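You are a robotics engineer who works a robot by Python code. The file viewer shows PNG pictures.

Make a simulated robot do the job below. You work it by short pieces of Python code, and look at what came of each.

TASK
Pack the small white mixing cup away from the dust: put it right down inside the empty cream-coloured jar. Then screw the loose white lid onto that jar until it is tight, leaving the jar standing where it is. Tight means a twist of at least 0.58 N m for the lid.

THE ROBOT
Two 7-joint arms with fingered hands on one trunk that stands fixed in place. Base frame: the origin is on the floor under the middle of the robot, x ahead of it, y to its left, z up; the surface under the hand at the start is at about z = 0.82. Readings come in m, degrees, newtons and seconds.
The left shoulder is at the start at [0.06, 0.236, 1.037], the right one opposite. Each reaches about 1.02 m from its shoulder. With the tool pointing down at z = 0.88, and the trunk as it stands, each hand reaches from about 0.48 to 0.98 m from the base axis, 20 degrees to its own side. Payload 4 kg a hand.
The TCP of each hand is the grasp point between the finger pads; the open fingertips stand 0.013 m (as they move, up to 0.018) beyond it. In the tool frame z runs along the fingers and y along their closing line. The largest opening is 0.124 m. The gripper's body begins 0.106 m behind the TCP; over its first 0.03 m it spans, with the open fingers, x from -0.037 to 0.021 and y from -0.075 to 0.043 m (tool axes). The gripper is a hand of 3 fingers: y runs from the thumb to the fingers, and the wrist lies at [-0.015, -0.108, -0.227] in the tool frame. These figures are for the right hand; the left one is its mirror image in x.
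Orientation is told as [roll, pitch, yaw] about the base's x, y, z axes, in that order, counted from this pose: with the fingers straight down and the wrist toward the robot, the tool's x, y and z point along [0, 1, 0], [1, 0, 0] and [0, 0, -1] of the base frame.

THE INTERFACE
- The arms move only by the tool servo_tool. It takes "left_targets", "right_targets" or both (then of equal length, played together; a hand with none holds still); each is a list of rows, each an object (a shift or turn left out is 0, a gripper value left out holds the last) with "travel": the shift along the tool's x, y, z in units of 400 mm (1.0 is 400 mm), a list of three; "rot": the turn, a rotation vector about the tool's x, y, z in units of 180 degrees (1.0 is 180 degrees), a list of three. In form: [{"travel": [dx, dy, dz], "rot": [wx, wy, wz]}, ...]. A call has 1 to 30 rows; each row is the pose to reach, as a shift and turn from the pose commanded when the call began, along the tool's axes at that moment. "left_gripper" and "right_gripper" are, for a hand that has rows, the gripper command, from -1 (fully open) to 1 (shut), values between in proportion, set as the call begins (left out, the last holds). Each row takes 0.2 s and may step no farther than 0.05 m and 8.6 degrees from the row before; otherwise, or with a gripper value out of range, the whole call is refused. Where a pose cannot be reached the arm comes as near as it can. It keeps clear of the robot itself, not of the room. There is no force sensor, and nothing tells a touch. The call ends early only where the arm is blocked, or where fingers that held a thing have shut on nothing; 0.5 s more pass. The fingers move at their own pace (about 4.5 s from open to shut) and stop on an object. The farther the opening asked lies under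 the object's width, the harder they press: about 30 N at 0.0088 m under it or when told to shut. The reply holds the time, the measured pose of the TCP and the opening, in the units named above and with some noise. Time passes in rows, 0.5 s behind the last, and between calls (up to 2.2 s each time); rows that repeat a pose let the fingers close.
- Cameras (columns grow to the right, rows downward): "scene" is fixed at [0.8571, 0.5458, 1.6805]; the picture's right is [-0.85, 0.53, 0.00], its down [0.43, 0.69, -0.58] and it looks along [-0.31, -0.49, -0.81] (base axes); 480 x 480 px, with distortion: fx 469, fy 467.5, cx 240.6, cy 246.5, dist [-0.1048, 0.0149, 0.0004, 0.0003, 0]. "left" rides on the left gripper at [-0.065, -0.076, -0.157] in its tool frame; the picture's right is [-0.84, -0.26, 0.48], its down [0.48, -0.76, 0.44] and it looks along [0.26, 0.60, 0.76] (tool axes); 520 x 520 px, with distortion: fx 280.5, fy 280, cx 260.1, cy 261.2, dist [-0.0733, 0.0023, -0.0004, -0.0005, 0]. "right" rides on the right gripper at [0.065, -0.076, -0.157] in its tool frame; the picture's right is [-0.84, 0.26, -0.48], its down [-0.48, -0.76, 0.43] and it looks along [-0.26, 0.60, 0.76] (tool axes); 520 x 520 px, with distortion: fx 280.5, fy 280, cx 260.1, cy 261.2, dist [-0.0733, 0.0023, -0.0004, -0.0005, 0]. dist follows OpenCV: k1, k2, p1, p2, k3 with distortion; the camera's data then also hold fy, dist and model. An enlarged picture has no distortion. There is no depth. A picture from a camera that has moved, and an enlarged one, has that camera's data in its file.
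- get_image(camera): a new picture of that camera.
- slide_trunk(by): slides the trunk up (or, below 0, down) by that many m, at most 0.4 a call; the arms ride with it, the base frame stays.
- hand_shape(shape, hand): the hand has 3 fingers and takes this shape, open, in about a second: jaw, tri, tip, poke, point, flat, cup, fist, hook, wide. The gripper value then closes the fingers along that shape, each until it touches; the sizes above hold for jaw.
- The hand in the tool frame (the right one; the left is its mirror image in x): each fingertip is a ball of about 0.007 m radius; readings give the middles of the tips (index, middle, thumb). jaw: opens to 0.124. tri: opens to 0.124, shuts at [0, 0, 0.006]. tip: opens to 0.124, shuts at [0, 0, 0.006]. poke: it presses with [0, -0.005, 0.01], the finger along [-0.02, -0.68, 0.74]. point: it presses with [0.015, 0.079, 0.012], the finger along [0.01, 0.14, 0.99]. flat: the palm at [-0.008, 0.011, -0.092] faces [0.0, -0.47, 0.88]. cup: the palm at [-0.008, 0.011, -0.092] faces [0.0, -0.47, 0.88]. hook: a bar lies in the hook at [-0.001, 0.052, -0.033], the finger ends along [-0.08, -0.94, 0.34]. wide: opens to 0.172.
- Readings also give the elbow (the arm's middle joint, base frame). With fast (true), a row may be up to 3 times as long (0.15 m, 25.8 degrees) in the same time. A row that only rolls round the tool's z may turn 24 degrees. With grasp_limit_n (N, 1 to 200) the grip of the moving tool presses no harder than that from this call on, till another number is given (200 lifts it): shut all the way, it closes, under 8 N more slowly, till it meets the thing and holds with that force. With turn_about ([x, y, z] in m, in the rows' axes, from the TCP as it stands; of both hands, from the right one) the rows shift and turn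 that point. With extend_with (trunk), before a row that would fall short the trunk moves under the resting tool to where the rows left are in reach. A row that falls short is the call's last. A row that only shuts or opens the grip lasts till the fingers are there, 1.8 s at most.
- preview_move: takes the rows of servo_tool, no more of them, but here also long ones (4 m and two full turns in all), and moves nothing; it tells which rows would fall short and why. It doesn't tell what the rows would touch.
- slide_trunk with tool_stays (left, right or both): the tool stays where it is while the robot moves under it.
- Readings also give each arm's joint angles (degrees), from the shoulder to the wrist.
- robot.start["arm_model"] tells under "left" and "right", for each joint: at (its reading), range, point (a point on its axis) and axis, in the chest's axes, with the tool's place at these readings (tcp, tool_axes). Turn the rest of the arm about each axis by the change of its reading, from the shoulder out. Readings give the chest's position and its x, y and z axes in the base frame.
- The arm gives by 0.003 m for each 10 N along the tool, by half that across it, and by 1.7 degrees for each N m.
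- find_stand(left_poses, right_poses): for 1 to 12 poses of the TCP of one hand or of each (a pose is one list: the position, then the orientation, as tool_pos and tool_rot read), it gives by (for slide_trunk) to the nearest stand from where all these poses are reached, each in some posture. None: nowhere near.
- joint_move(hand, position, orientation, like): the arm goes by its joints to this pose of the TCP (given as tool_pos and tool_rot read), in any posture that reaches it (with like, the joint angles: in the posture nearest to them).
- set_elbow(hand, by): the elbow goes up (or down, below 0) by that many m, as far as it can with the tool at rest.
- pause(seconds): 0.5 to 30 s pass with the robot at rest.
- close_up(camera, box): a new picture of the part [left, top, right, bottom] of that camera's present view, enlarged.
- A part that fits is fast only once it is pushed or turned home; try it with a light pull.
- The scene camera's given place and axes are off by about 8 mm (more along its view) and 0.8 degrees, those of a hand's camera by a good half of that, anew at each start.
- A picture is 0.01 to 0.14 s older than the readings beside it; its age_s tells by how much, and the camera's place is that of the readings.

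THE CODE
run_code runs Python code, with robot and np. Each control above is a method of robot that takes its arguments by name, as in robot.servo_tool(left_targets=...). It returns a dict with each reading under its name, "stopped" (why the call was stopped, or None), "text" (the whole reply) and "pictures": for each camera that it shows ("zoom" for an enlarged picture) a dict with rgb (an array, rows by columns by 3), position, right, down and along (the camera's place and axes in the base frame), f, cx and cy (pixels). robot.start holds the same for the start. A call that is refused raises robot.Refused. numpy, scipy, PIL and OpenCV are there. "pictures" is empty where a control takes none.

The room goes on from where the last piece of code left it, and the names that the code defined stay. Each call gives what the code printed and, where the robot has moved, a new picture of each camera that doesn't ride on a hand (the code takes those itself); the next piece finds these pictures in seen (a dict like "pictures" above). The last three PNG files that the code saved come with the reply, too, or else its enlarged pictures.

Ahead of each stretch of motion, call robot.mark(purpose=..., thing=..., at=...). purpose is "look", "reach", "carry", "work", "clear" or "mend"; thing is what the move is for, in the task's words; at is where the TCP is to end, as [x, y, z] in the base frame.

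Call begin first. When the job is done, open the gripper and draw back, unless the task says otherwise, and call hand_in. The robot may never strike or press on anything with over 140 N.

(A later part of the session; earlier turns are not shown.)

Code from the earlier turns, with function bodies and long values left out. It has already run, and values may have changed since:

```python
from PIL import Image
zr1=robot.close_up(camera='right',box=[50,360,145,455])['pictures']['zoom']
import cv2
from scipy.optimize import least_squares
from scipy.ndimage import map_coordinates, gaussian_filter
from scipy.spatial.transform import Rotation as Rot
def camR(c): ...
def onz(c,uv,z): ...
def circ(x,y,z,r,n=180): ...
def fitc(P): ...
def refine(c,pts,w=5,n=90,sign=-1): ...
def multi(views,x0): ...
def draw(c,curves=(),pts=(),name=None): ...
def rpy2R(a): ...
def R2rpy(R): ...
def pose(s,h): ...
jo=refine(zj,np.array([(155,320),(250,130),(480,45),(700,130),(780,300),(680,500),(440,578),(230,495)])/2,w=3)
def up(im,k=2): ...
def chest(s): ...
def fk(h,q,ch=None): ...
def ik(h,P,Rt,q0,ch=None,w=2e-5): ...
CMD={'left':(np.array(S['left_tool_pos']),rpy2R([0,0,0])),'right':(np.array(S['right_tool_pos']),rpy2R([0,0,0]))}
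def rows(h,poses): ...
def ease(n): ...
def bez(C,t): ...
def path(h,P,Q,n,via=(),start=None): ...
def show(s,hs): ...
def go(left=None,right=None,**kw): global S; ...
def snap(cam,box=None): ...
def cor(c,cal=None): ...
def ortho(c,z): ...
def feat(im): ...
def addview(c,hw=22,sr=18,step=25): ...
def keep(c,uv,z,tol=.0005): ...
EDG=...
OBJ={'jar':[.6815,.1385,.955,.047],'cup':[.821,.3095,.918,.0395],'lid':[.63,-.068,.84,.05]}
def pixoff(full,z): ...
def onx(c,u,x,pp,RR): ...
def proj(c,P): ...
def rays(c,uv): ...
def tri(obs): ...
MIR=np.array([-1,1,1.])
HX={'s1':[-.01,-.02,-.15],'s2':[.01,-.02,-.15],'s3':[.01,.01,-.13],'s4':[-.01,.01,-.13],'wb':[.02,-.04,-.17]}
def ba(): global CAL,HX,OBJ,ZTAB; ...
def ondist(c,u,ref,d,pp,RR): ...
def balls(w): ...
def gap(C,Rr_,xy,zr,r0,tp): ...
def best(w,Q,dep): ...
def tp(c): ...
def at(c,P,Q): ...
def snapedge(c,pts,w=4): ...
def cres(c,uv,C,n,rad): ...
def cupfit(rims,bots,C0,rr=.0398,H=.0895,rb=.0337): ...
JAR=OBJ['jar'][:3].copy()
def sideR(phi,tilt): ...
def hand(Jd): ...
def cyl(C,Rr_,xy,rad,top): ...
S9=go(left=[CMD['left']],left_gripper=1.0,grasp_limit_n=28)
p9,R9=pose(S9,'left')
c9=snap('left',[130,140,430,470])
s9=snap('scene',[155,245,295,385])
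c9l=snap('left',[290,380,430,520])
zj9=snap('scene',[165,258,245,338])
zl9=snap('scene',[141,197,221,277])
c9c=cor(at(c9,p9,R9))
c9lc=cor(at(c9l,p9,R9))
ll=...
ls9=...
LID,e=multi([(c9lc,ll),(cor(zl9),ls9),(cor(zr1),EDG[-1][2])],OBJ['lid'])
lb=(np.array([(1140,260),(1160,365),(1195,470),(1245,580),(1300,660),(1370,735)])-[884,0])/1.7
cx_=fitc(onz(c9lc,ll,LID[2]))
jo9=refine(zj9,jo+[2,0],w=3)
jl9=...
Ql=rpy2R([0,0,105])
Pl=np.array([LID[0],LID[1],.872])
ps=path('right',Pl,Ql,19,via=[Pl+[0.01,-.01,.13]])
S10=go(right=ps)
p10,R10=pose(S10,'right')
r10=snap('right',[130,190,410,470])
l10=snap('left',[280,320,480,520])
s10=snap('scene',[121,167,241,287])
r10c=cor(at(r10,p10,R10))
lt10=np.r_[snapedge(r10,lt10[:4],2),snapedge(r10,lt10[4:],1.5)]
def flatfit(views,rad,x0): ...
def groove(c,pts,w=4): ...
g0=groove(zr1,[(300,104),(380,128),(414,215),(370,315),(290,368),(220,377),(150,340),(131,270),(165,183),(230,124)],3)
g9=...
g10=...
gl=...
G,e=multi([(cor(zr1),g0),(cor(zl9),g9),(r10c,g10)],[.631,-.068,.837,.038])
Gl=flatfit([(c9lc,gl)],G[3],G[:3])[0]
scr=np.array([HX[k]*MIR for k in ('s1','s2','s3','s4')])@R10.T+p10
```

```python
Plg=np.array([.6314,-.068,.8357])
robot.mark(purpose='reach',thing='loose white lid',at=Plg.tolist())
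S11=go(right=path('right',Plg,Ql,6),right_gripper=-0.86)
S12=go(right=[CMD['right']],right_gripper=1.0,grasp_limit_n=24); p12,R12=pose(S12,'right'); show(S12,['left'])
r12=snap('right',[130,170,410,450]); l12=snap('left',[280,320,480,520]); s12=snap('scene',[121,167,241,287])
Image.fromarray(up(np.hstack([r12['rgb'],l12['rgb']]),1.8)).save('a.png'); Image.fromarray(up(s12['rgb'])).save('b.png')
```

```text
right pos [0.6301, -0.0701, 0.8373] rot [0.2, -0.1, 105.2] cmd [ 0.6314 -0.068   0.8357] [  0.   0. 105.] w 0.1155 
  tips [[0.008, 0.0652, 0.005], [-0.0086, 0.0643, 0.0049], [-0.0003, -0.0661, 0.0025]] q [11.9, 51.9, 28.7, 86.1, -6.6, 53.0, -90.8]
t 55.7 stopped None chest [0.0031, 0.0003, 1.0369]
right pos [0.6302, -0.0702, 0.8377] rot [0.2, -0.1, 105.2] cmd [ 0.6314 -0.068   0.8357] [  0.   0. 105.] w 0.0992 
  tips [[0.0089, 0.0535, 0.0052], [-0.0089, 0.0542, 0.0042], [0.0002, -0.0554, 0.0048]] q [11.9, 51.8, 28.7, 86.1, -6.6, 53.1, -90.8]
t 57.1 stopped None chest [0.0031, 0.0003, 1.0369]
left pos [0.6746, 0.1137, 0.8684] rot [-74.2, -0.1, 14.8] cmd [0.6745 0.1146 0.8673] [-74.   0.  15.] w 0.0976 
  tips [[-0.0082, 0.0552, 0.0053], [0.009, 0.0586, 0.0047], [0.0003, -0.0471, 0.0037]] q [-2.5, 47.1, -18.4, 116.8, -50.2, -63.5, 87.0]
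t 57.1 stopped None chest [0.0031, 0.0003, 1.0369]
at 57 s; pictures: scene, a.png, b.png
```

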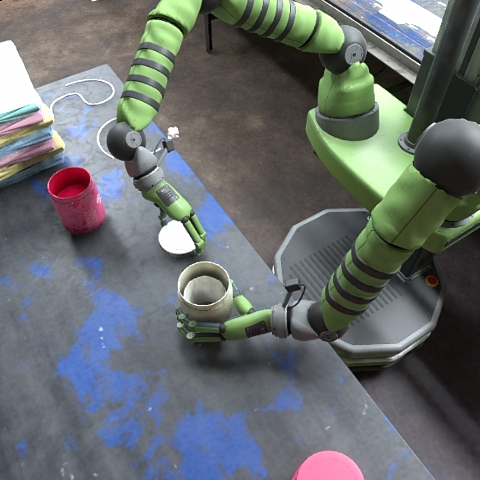

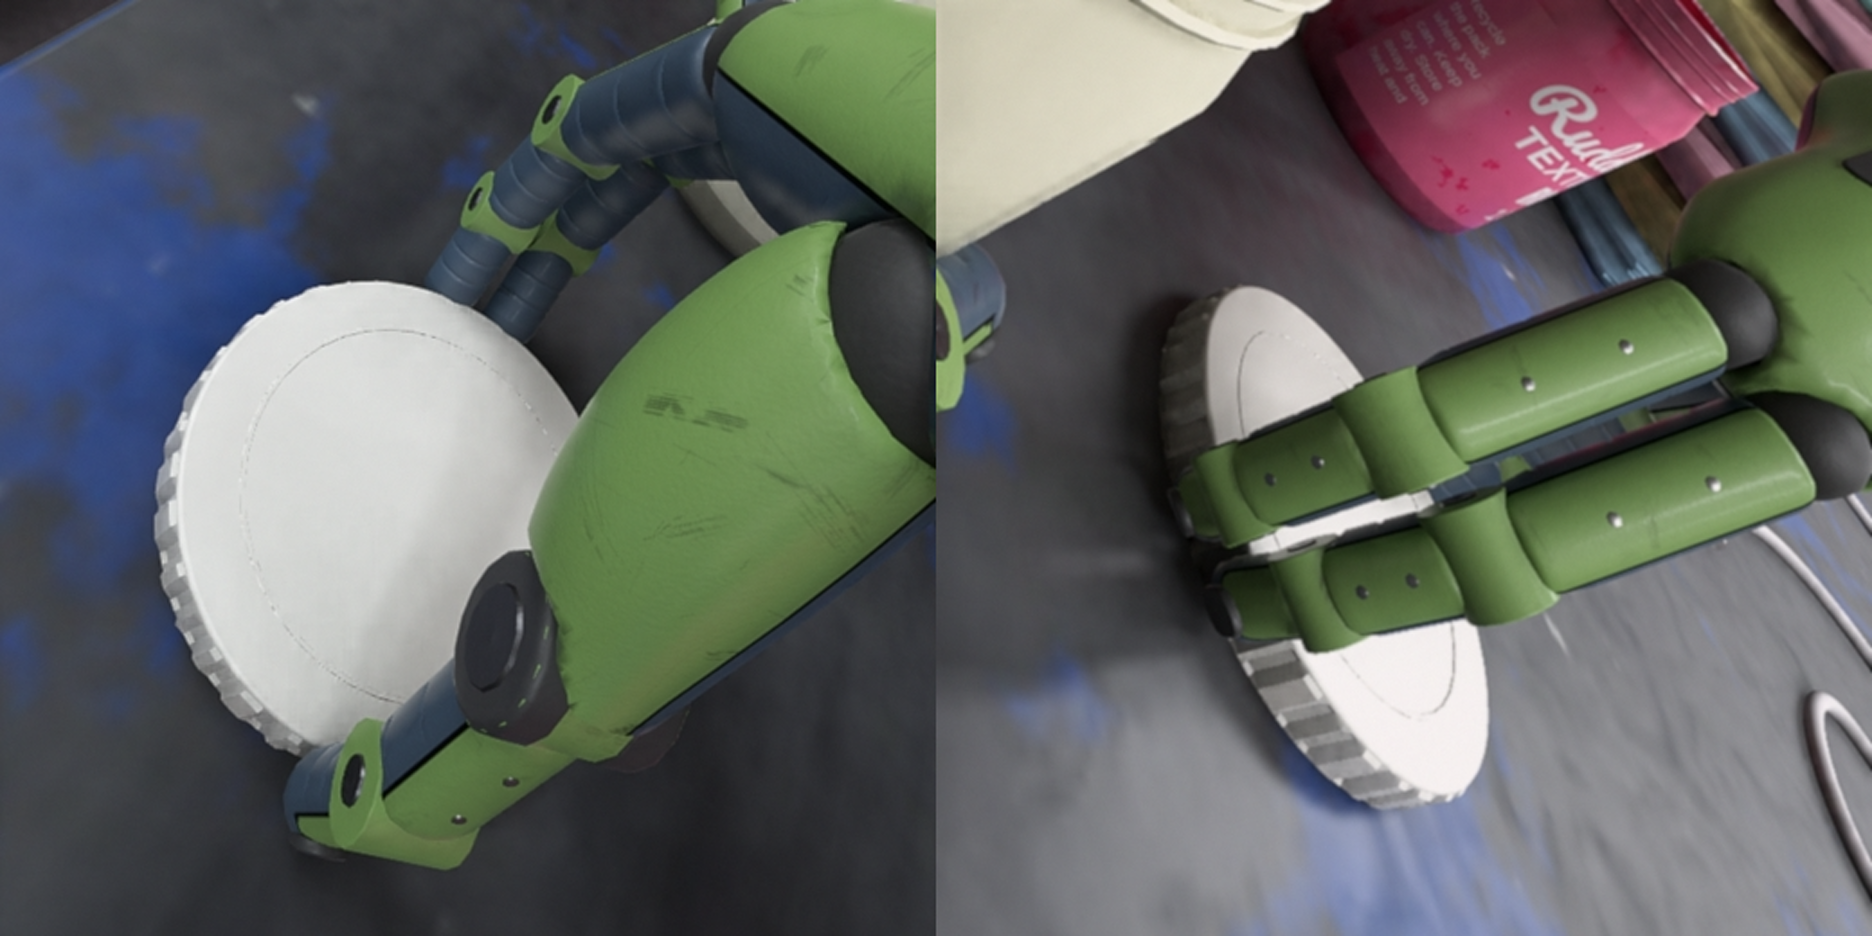

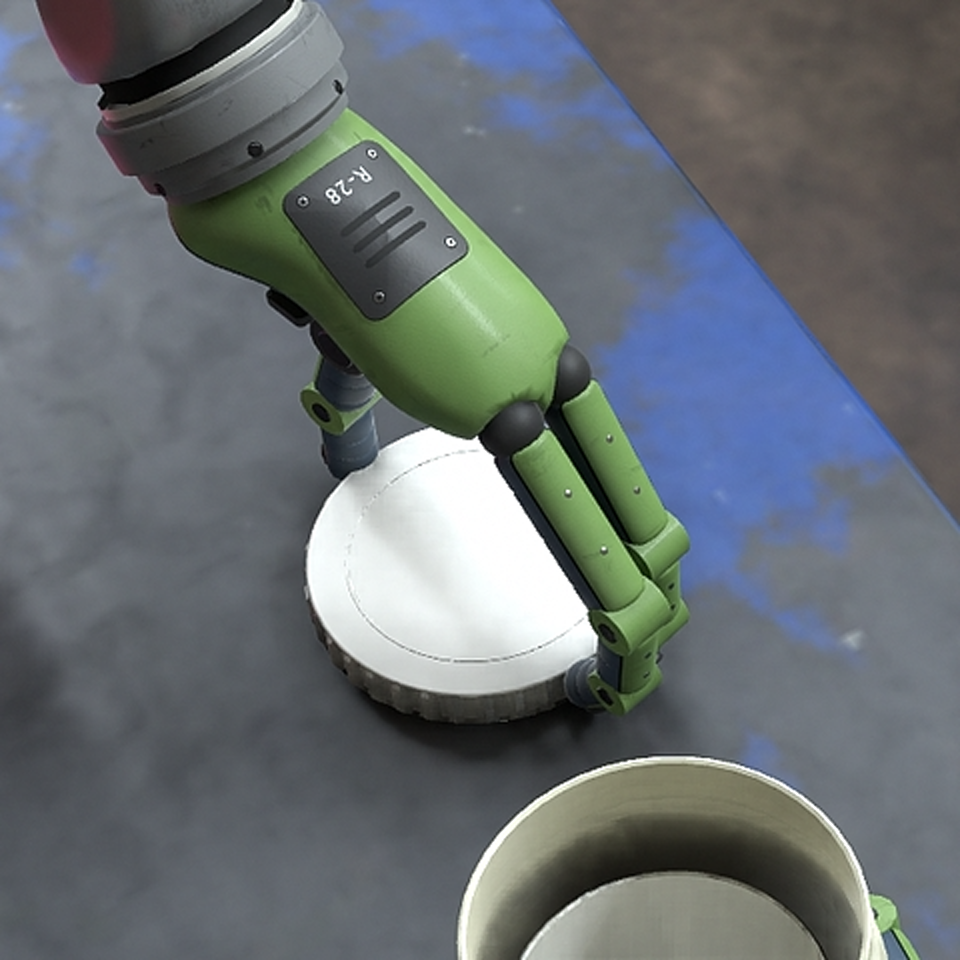

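```python
print('left cam',c9['position'])
JX=np.array([.6757,.1322]); biasR=p12-CMD['right'][0]
Ph=np.r_[JX,.978]-biasR
ps=path('right',Ph,Ql,14,via=[[.6314,-.068,.99],[.668,.10,1.04]])
JAW={'i':[(.012,.036,-.099),(.011,.059,-.048),(.0095,.06,-.018),(.008,.054,.005)],'m':[(-.013,.042,-.099),(-.011,.074,-.05),(-.01,.07,-.016),(-.009,.054,.005)],'t':[(.008,-.0235,-.1115),(.005,-.035,-.062),(.002,-.046,-.023),(0,-.055,.005)]}
HJ,RJ=hand(JAW); HJ=np.r_[HJ,circ(0,0,.009,.044,24)]; RJ=np.r_[RJ,np.full(24,.008)]
print([round(cyl(HJ@Q.T+P,RJ,JX,.052,.951),3).item() for P,Q in ps])
robot.mark(purpose='carry',thing='loose white lid',at=[JX[0],JX[1],.958])
S13=go(right=ps); p13,R13=pose(S13,'right'); show(S13,['left'])
r13=snap('right',[130,170,410,450]); l13=snap('left',[210,100,470,360]); s13=snap('scene',[150,225,260,335])
Image.fromarray(up(np.hstack([r13['rgb'],l13['rgb']]),1.8)).save('a.png'); Image.fromarray(up(s13['rgb'])).save('b.png')
```

```text
left cam [0.5674 0.2238 0.9747]
[0.076, 0.075, 0.07, 0.06, 0.046, 0.035, 0.025, 0.031, 0.035, 0.033, 0.026, 0.018, 0.011, 0.008]
right pos [0.6745, 0.1327, 0.9774] rot [0.2, -0.1, 105.2] cmd [0.6769 0.1344 0.976 ] [  0.   0. 105.] w 0.0945 
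  tips [[0.0075, 0.0523, 0.0051], [-0.0095, 0.053, 0.0052], [0.0003, -0.0548, 0.004]] q [-13.8, 62.8, 28.5, 50.7, -7.3, 70.5, -72.9]
t 61.0 stopped None chest [0.0032, 0.0009, 1.0369]
left pos [0.6747, 0.1142, 0.8683] rot [-74.3, -0.1, 14.8] cmd [0.6745 0.1146 0.8673] [-74.   0.  15.] w 0.0976 
  tips [[-0.0082, 0.0552, 0.0053], [0.009, 0.0586, 0.0047], [0.0003, -0.0471, 0.0037]] q [-2.5, 47.1, -18.4, 116.8, -50.2, -63.6, 87.0]
t 61.0 stopped None chest [0.0032, 0.0009, 1.0369]
at 61 s; pictures: scene, a.png, b.png
```

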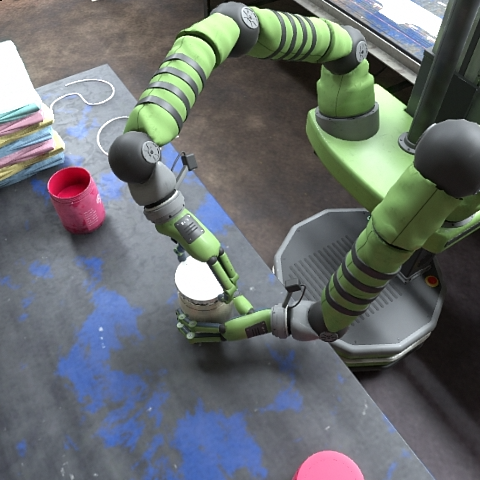

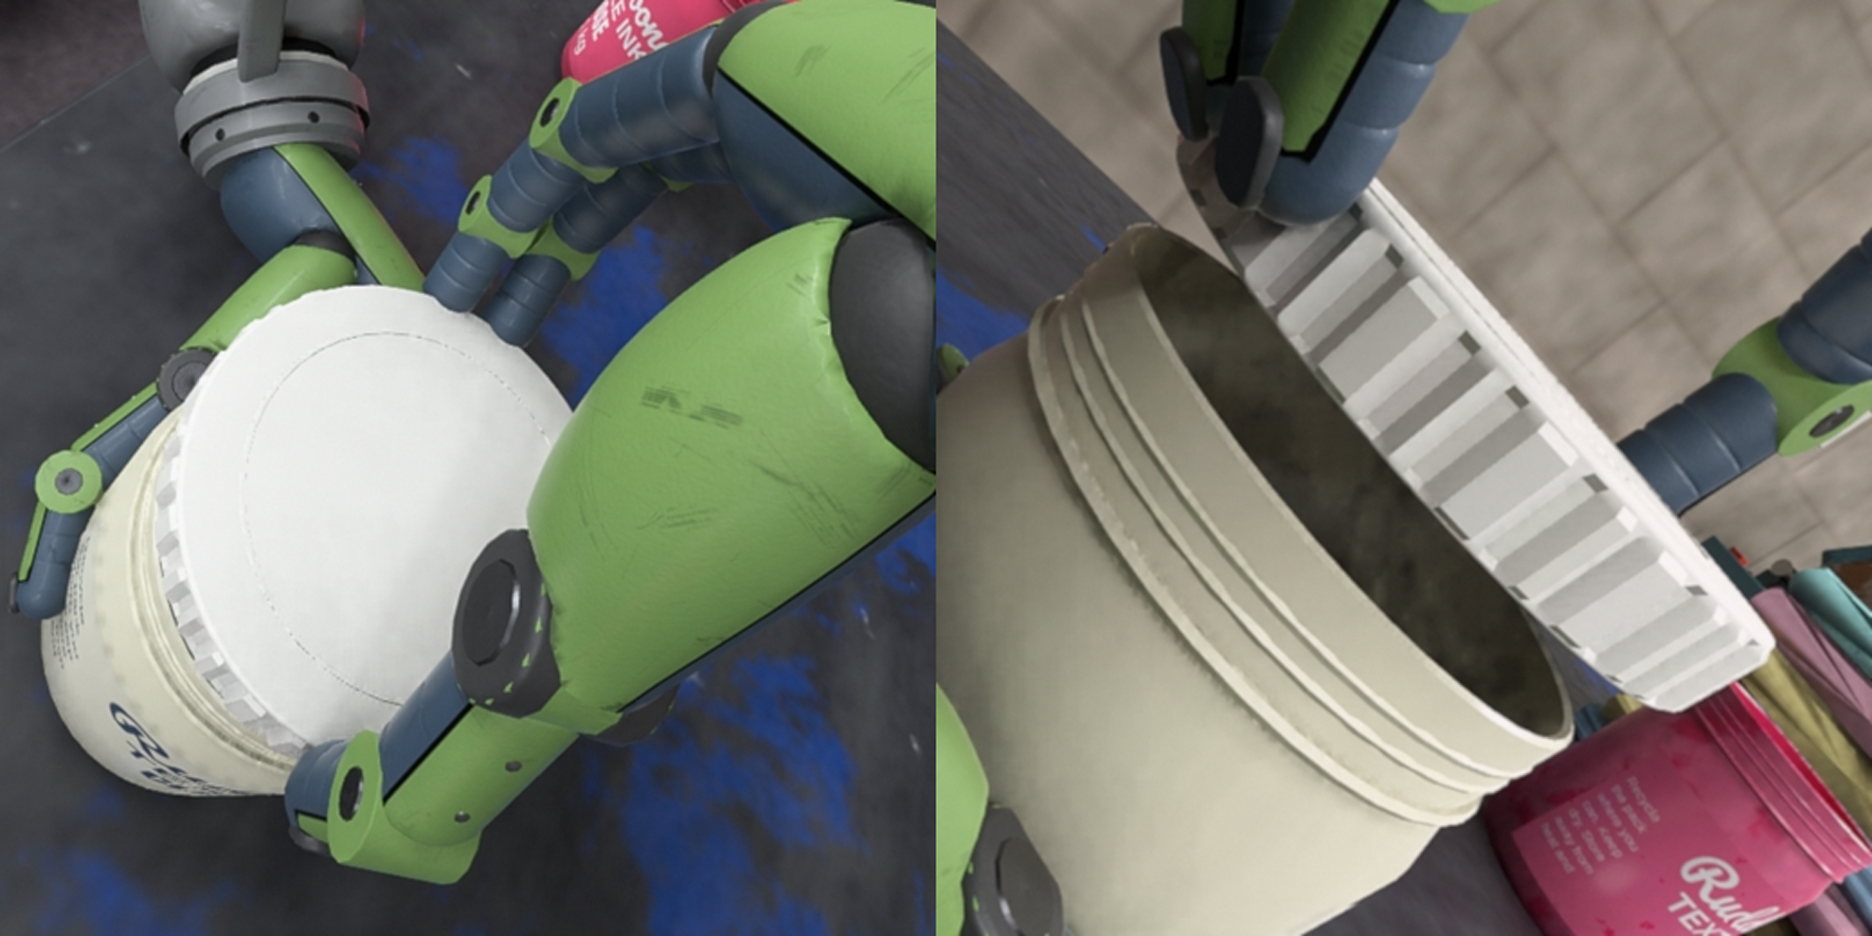

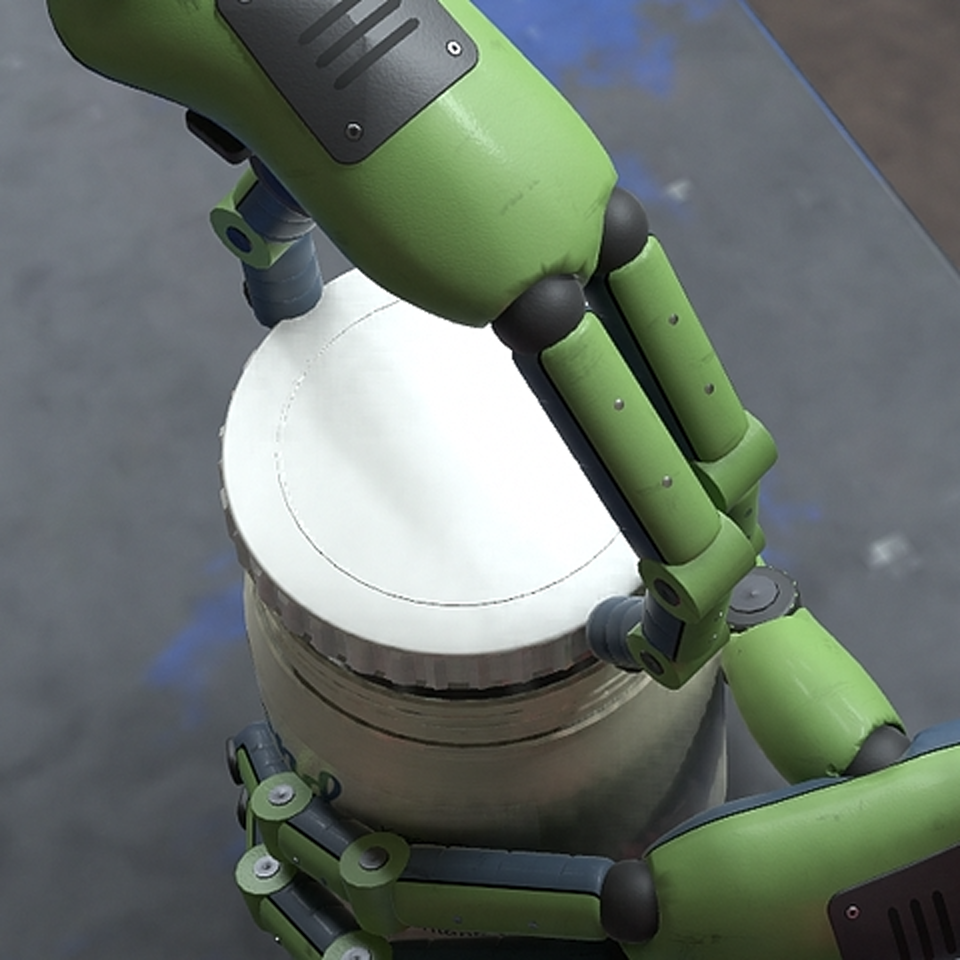

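```python
pL,RL=pose(S13,'left'); l13c=cor(at(l13,pL,RL)); r13c=cor(at(r13,p13,R13)); s13c=cor(s13)
g13s=groove(s13,np.array([(385,305),(335,335),(295,385),(278,460),(300,525),(350,575),(410,600),(480,604),(550,585),(610,542)])/2,2.5)
g13r=groove(r13,np.array([(385,333),(440,342),(490,372),(535,420),(330,345),(285,380),(252,440),(248,520),(265,590),(305,650),(350,688),(395,706)])/1.8,2.5)
def fit5(views,x0,prior=None):
    def res(x):
        n=np.r_[x[3:],1]; n/=np.linalg.norm(n)
        return np.concatenate([cres(c,uv,x[:3]+dz*n,n,rad)*w for c,uv,rad,dz,w in views])*1000
    s=least_squares(res,np.r_[x0,0,0],loss='soft_l1',f_scale=.2); return s.x,np.std(s.fun).round(2)
GR=.0382
for nm,v in [('right',[(r13c,g13r,GR,0,1)]),('scene',[(s13c,g13s,GR,0,1)]),('both',[(r13c,g13r,GR,0,1),(s13c,g13s,GR,0,1)])]:
    x,e=fit5(v,p13); print(nm,x,e,'tool',(x[:3]-p13)@R13)
g12r=groove(r12,np.array([(385,329),(440,338),(490,369),(535,417),(330,341),(282,375),(248,440),(243,520),(260,590),(300,647),(350,686),(395,702)])/1.8,3)
x,e=fit5([(cor(at(r12,p12,R12)),g12r,GR,0,1)],p12); print('on table',x,e,(x[:3]-p12)@R12)
jl13=(np.array([(1133,255),(1150,310),(1200,400),(1280,520),(1380,635),(1470,710),(1540,745),(1570,735),(1565,680),(1540,630),(1230,275),(1185,240),(1150,224)])-[936,0])/1.8
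JL,e=flatfit([(l13c,jl13)],.0477,JAR); print('jar in left',JL,e,flatfit([(c9c,jl9)],.0477,JAR))
for z in (.947,.9485,.95): print(z,np.array(fitc(onz(cor(zj9),jo9,z))),np.array(fitc(onz(s13c,g13s,z+.0245))))
la=snap('left',[250,110,350,210]); lb_=snap('left',[365,245,465,345]); 
def over(c,Lc):
    cc=cor(at(c,pL,RL)); return draw(cc,[circ(*JL,.0477,360),circ(*Lc,.0495,360),circ(Lc[0],Lc[1],Lc[2]-.0145,.0505,360)])
Lc=np.r_[JL[:2],JL[2]+.0245]
Image.fromarray(up(np.hstack([over(l13,Lc),over(la,Lc),over(lb_,Lc)]),1.3)).save('a.png')
```

```text
right [ 0.6744  0.1319  0.9781 -0.0225  0.032 ] 0.22 tool [ 0.0003 -0.0007 -0.0007]
scene [ 0.6791  0.1402  0.9889  0.0086 -0.0166] 0.29 tool [-0.0064  0.0061 -0.0115]
both [0.6751 0.1327 0.9758 0.0247 0.0141] 0.51 tool [-0.0006 -0.0001  0.0016]
on table [ 0.6298 -0.0699  0.8364  0.0103 -0.0002] 0.26 [0.0003 0.0004 0.0013]
jar in left [0.6758 0.1323 0.9474] 1.47 (array([0.6711, 0.1362, 0.9484]), np.float64(1.66))
0.947 [0.6752 0.1312 0.048  0.0001] [0.675  0.1303 0.0387 0.0003]
0.9485 [0.6755 0.1321 0.0479 0.0001] [0.6754 0.1311 0.0386 0.0003]
0.95 [0.6759 0.1329 0.0478 0.0001] [0.6758 0.132  0.0386 0.0003]
at 61 s; pictures: none, as the robot has not moved
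```

```python
Image.fromarray(up(over(l13,Lc),2)).save('a.png')
Image.fromarray(up(np.hstack([over(la,Lc),over(lb_,Lc)]),1.8)).save('b.png')
```

```text
at 61 s; pictures: a.png, b.png
```

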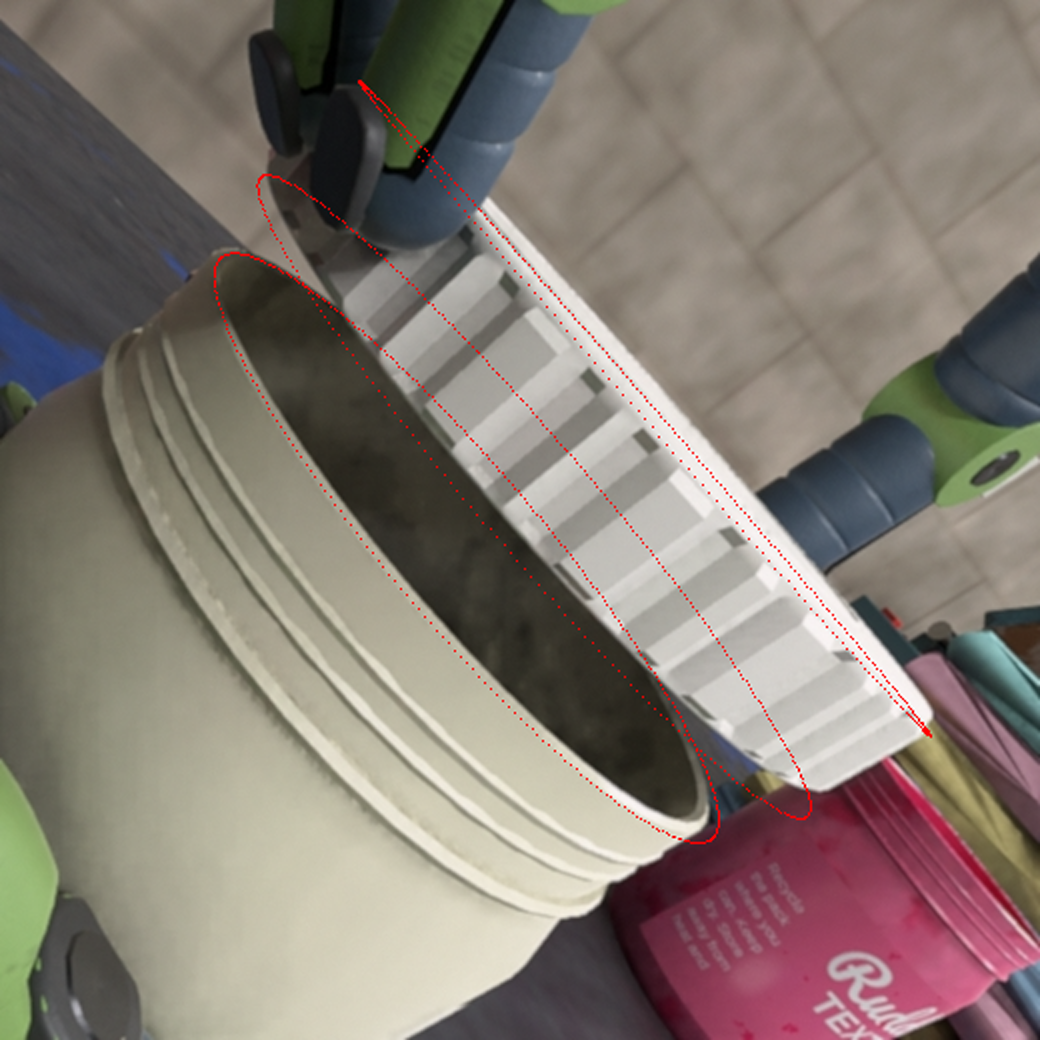

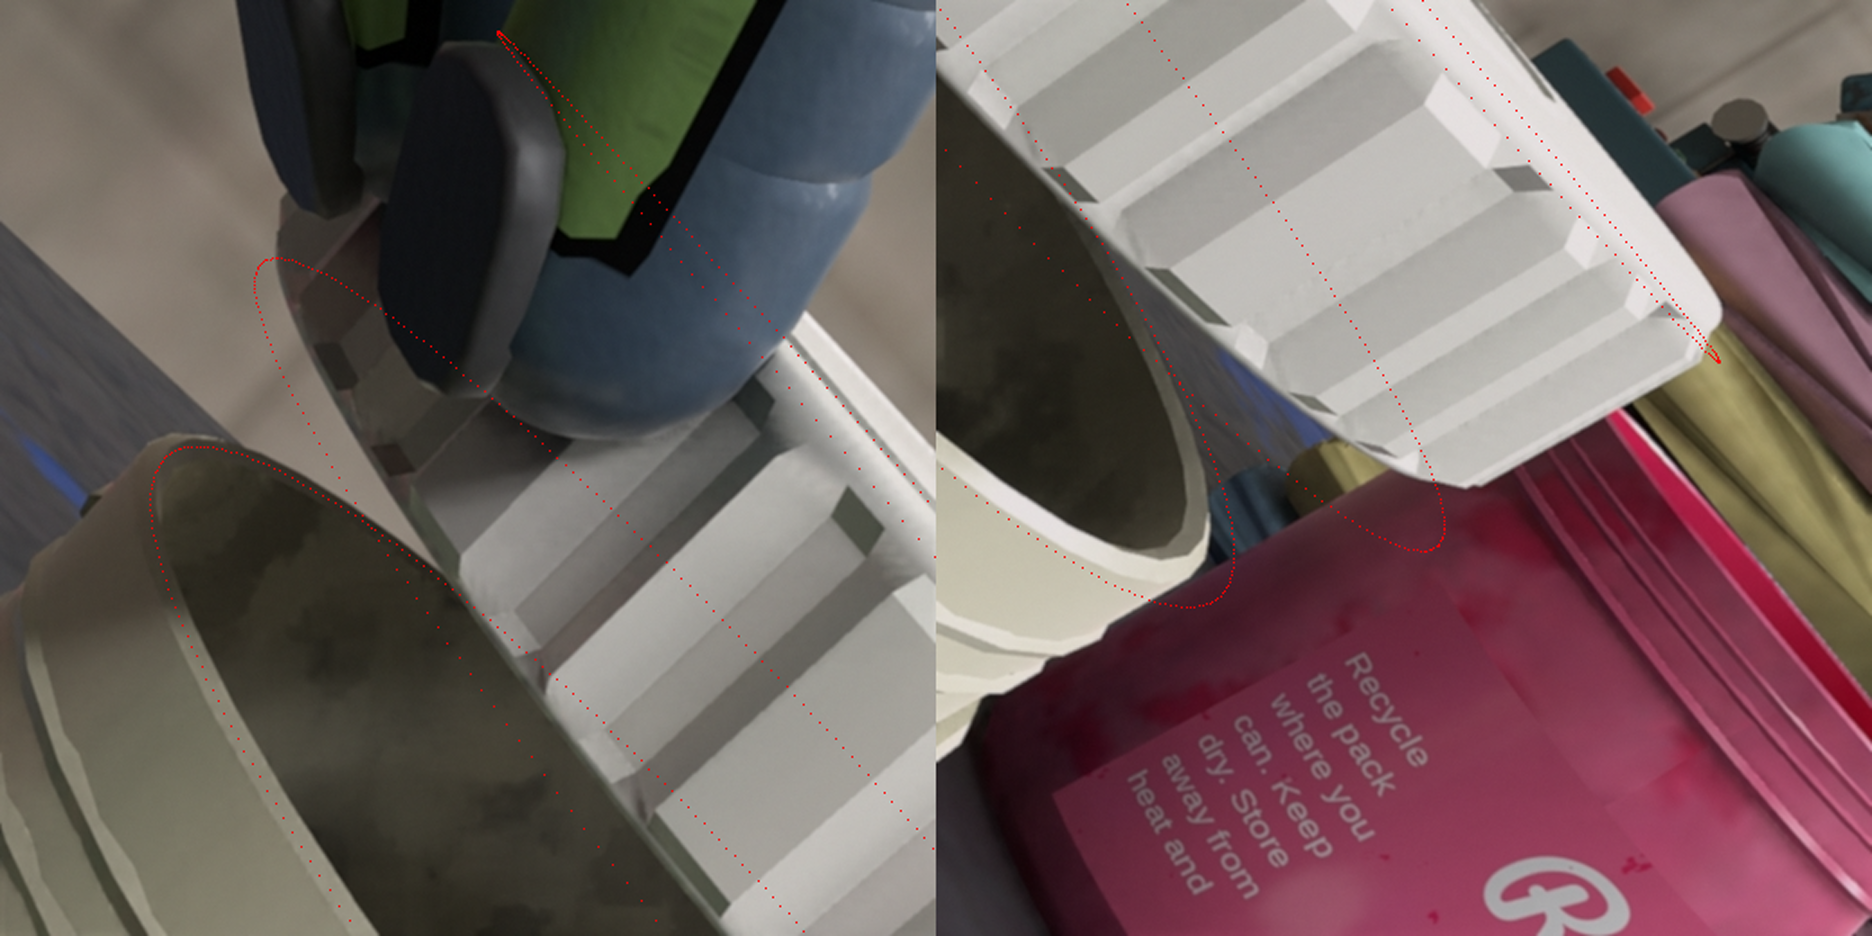

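```python
lac,lbc=cor(at(la,pL,RL)),cor(at(lb_,pL,RL))
ja=np.array([(200,433),(160,437),(143,480),(160,570),(215,710),(300,865),(260,452),(340,500),(420,560)])/1.8
jb=(np.array([(950,470),(1050,548),(1130,588),(1180,588),(1208,545),(1200,450),(1165,360),(1120,280)])-[936,0])/1.8
jm=np.array([(355,520),(450,637),(540,727)])/2
ba_=np.array([(277,240),(290,310),(335,410),(400,515),(520,672),(700,905)])/1.8
bb=(np.array([(950,82),(1060,200),(1200,335),(1300,412),(1400,470),(1460,488)])-[936,0])/1.8
bm=np.array([(450,450),(530,545)])/2
xj,e=fit5([(lac,ja,.0478,0,1),(lbc,jb,.0478,0,1),(l13c,jm,.0478,0,1)],JL); print('jar left',xj,e)
for rb in (.0495,.0502,.051):
    xl,e=fit5([(lac,ba_,rb,0,1),(lbc,bb,rb,0,1),(l13c,bm,rb,0,.5)],JL+[0,0,.012]); print('lid bottom left',rb,xl,e)
print('jar left+scene',fit5([(lac,ja,.0478,0,1),(lbc,jb,.0478,0,1),(l13c,jm,.0478,0,1),(cor(zj9),jo9[::4],.0478,0,1)],JL))
print('lid left+scene',fit5([(lac,ba_,.0502,-.0145,.5),(lbc,bb,.0502,-.0145,.5),(l13c,bm,.0502,-.0145,.3),(s13c,g13s,.0384,0,1)],JL+[0,0,.027]))
```

```text
jar left [ 0.6766  0.1328  0.9474  0.0029 -0.0025] 0.78
lid bottom left 0.0495 [ 0.6759  0.1335  0.9596 -0.0062  0.0158] 0.44
lid bottom left 0.0502 [ 0.6775  0.1323  0.9594 -0.0063  0.0158] 0.44
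lid bottom left 0.051 [ 0.6793  0.1309  0.9592 -0.0063  0.0158] 0.45
jar left+scene (array([ 0.6754,  0.132 ,  0.9476,  0.0025, -0.0095]), np.float64(0.96))
lid left+scene (array([ 0.676 ,  0.1318,  0.9741, -0.0028,  0.0212]), np.float64(0.39))
at 61 s; pictures: none, as the robot has not moved
```

```python
Qs=Rot.from_rotvec(np.radians([0.9,0.2,0])).as_matrix()@Ql
Ps=CMD['right'][0]+[-.0006,.0002,-.0222]
robot.mark(purpose='carry',thing='loose white lid',at=Ps.tolist())
S14=go(right=path('right',Ps,Qs,7,via=[Ps+[0,0,.018]])); p14,R14=pose(S14,'right'); show(S14,['left']); print(p14-CMD['right'][0],p13-Ph)
r14=snap('right',[130,170,410,450]); l14=snap('left',[210,100,470,360]); s14=snap('scene',[150,225,260,335])
Image.fromarray(up(np.hstack([draw(r14,pts=g13r),l14['rgb']]),1.8)).save('a.png'); Image.fromarray(up(s14['rgb'])).save('b.png')
```

```text
right pos [0.6754, 0.1333, 0.9575] rot [-0.1, -1.1, 105.1] cmd [0.6763 0.1346 0.9538] [ -0.04  -0.92 105.  ] w 0.0946 
  tips [[0.0075, 0.0523, 0.0051], [-0.0095, 0.053, 0.0052], [0.0011, -0.0548, 0.0042]] q [-12.2, 63.1, 29.0, 53.7, -6.8, 67.3, -74.3]
t 62.6 stopped None chest [0.0032, 0.0009, 1.037]
left pos [0.6748, 0.1137, 0.868] rot [-74.3, 0.0, 14.8] cmd [0.6745 0.1146 0.8673] [-74.   0.  15.] w 0.0975 
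  tips [[-0.0082, 0.0552, 0.0053], [0.0088, 0.0573, 0.0052], [-0.0001, -0.0473, 0.0052]] q [-2.6, 47.1, -18.4, 116.8, -50.1, -63.5, 87.0]
t 62.6 stopped None chest [0.0032, 0.0009, 1.037]
[-0.0009 -0.0013  0.0037] [-0.0024 -0.0017  0.0014]
at 63 s; pictures: scene, a.png, b.png
```

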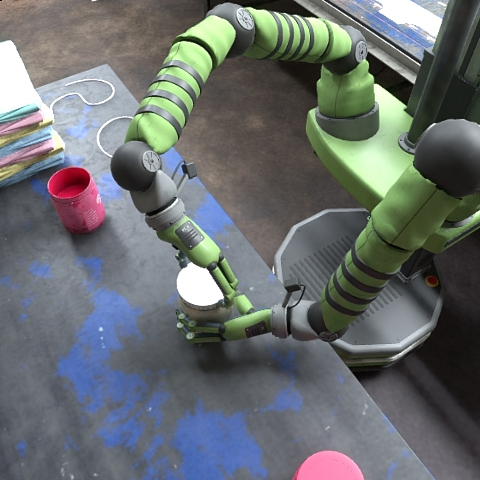

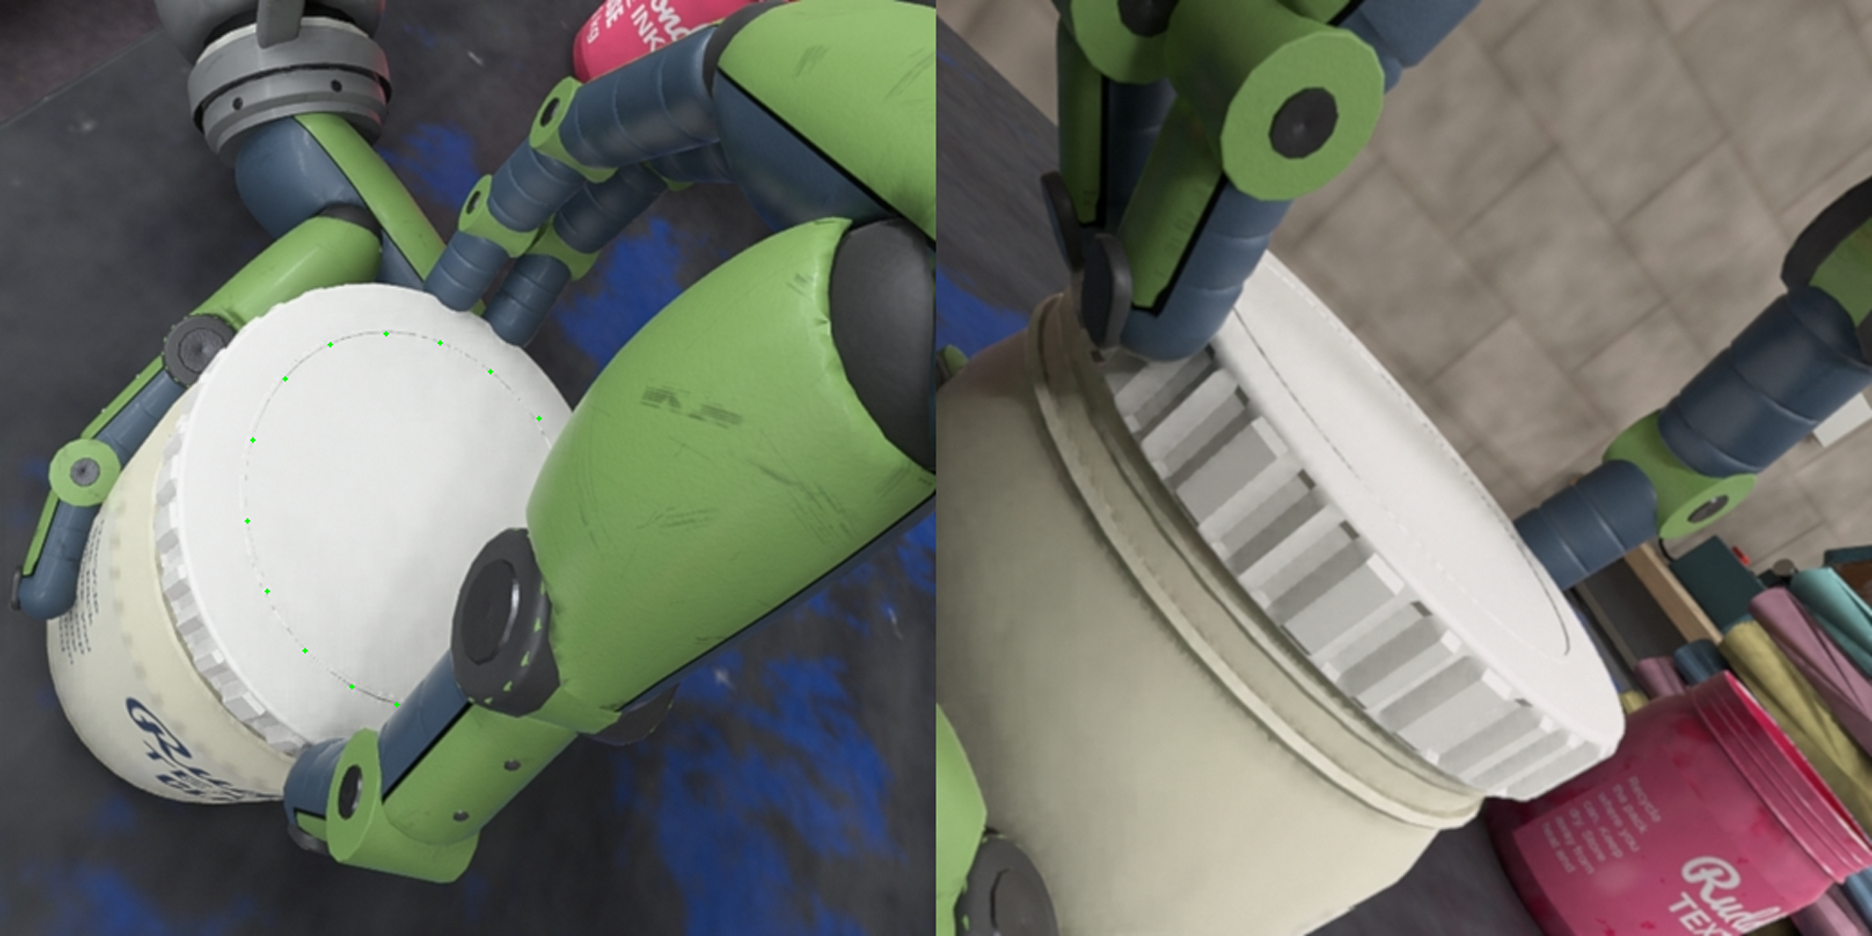

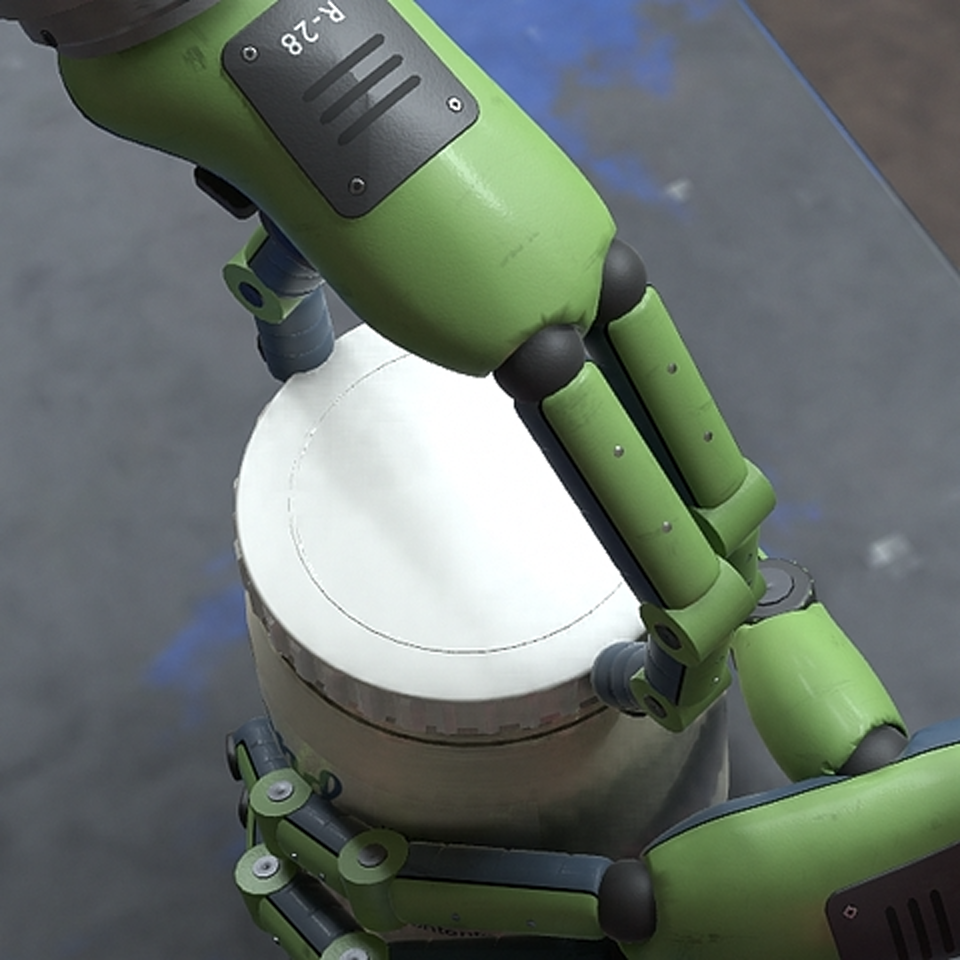

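```python
def trap(tot,vmax=8.0,ramp=3):
    n=max(1,int(np.ceil(abs(tot)/vmax)))
    while True:
        w=np.minimum(1,np.minimum(np.arange(1,n+1),np.arange(n,0,-1))/ramp)
        if abs(tot)*w.max()/w.sum()<=vmax: return np.cumsum(w)/w.sum()
        n+=1
def turn(deg,dz,vmax=8.0,start=None):
    P,Q=start or CMD['right']; return [(P+[0,0,dz*t],Rot.from_rotvec([0,0,np.radians(deg*t)]).as_matrix()@Q) for t in trap(deg,vmax)]
def lag(s):
    return {h:(np.degrees(Rot.from_matrix(pose(s,h)[1]@CMD[h][1].T).as_rotvec()).round(2),((pose(s,h)[0]-CMD[h][0])*1000).round(1)) for h in ('right','left')}
def look3():
    a=snap('right',[130,170,410,450]); b=snap('left',[210,100,470,360]); c=snap('scene',[150,225,260,335])
    Image.fromarray(up(np.hstack([draw(a,pts=g13r),b['rgb']]),1.8)).save('a.png'); Image.fromarray(up(c['rgb'])).save('b.png'); return a,b,c
ps=turn(-160,-.0017); pv=robot.preview_move(right_targets=rows('right',ps))['text']; print(len(ps),pv); print(lag(S14))
if pv.startswith('every row'):
    robot.mark(purpose='work',thing='white lid',at=ps[-1][0].tolist())
    S15=go(right=ps); print(lag(S15)); V15=look3()
```

```text
22 every row is in reach
right fingertips at the last pose, as now bent (base frame): [[0.713, 0.094, 0.949], [0.699, 0.084, 0.949], [0.645, 0.179, 0.949]]
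{'right': (array([ 0.19, -0.01,  0.1 ]), array([-0.9, -1.3,  3.7])), 'left': (array([-0.29, -0.08, -0.2 ]), array([ 0.3, -0.9,  0.7]))}
right pos [0.6756, 0.1336, 0.9581] rot [0.2, -0.3, -54.7] cmd [0.6763 0.1346 0.9521] [ -0.04  -0.92 -55.  ] w 0.0925 
  tips [[0.0075, 0.0523, 0.0051], [-0.0085, 0.0545, 0.0049], [0.0004, -0.0562, 0.0026]] q [-64.8, 77.0, -60.7, 56.5, 4.8, 72.7, 83.9]
t 67.3 stopped None chest [0.0028, 0.0011, 1.0354]
{'right': (array([0.65, 0.16, 0.3 ]), array([-0.7, -1. ,  6. ])), 'left': (array([-0.46, -0.23, -0.2 ]), array([-1.9,  0.1,  1.2]))}
at 67 s; pictures: scene, a.png, b.png
```

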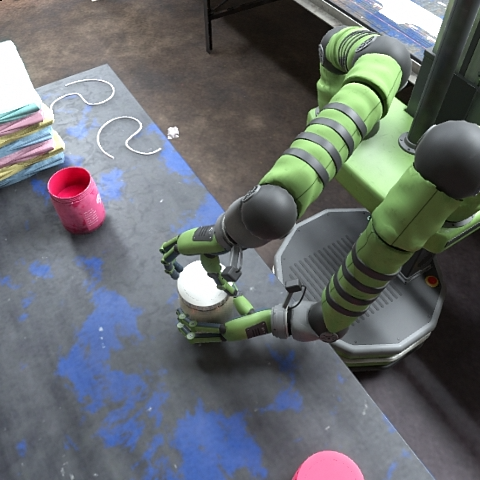

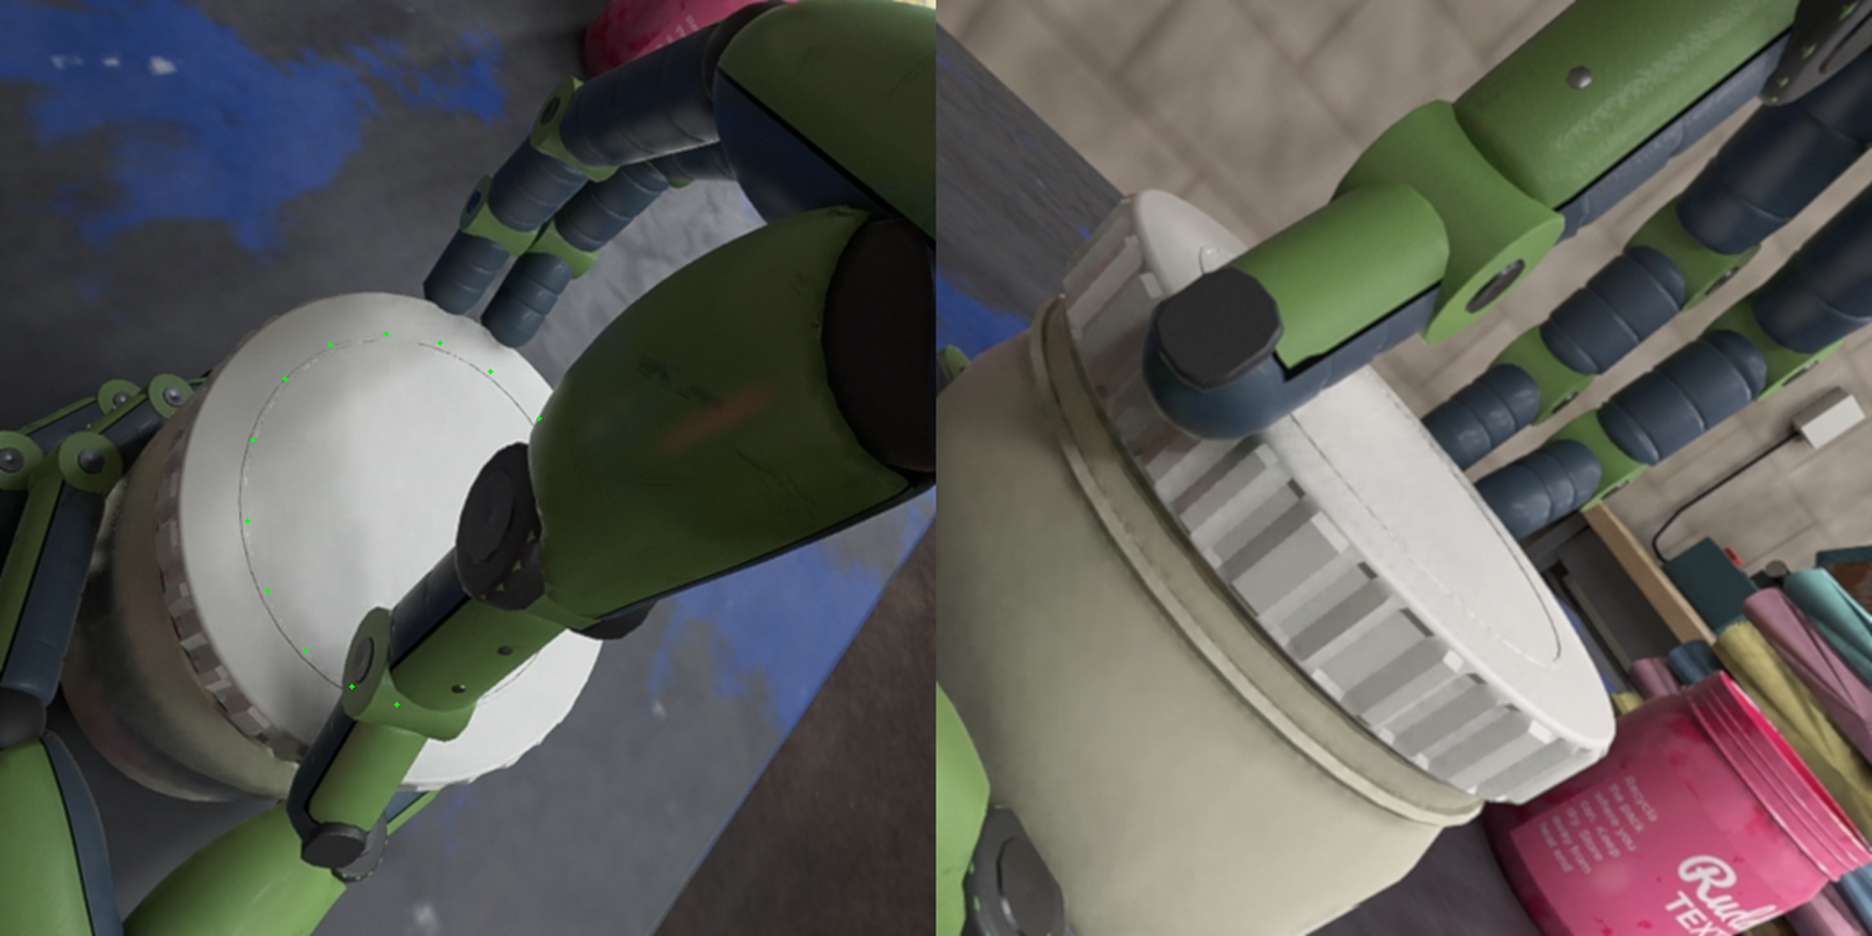

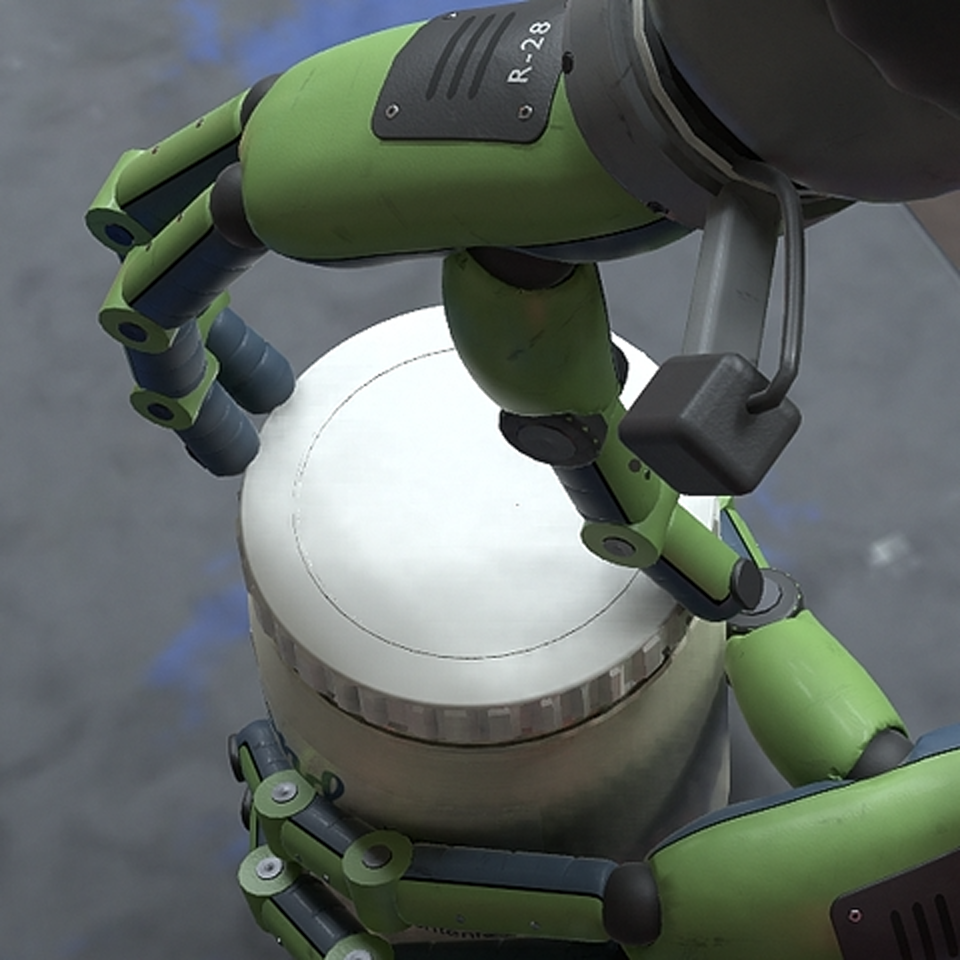

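```python
P,Q=CMD['right']; Pn=P+[-.0003,-.0003,-.0012]; st=(Pn,rpy2R([0,0,-52]))
ps=[(P,Q),st]+turn(160,0,vmax=15,start=st)
robot.mark(purpose='reach',thing='white lid',at=Pn.tolist())
S16=go(right=ps,right_gripper=-1.0); print(lag(S16)); V16=look3()
```

```text
right pos [0.6749, 0.1318, 0.9513] rot [0.2, 0.0, 108.0] cmd [0.676  0.1343 0.9509] [  0.   0. 108.] w 0.1094 
  tips [[0.008, 0.0691, 0.0049], [-0.0094, 0.0692, 0.0047], [0.0003, -0.0693, 0.0013]] q [-13.1, 64.6, 28.5, 51.2, -7.2, 70.4, -76.5]
t 71.8 stopped None chest [0.003, 0.0009, 1.0366]
{'right': (array([-0.06,  0.19,  0.  ]), array([-1.1, -2.5,  0.4])), 'left': (array([-0.19, -0.05,  0.1 ]), array([-2.1,  0.3,  1.7]))}
at 74 s; pictures: scene, a.png, b.png
```

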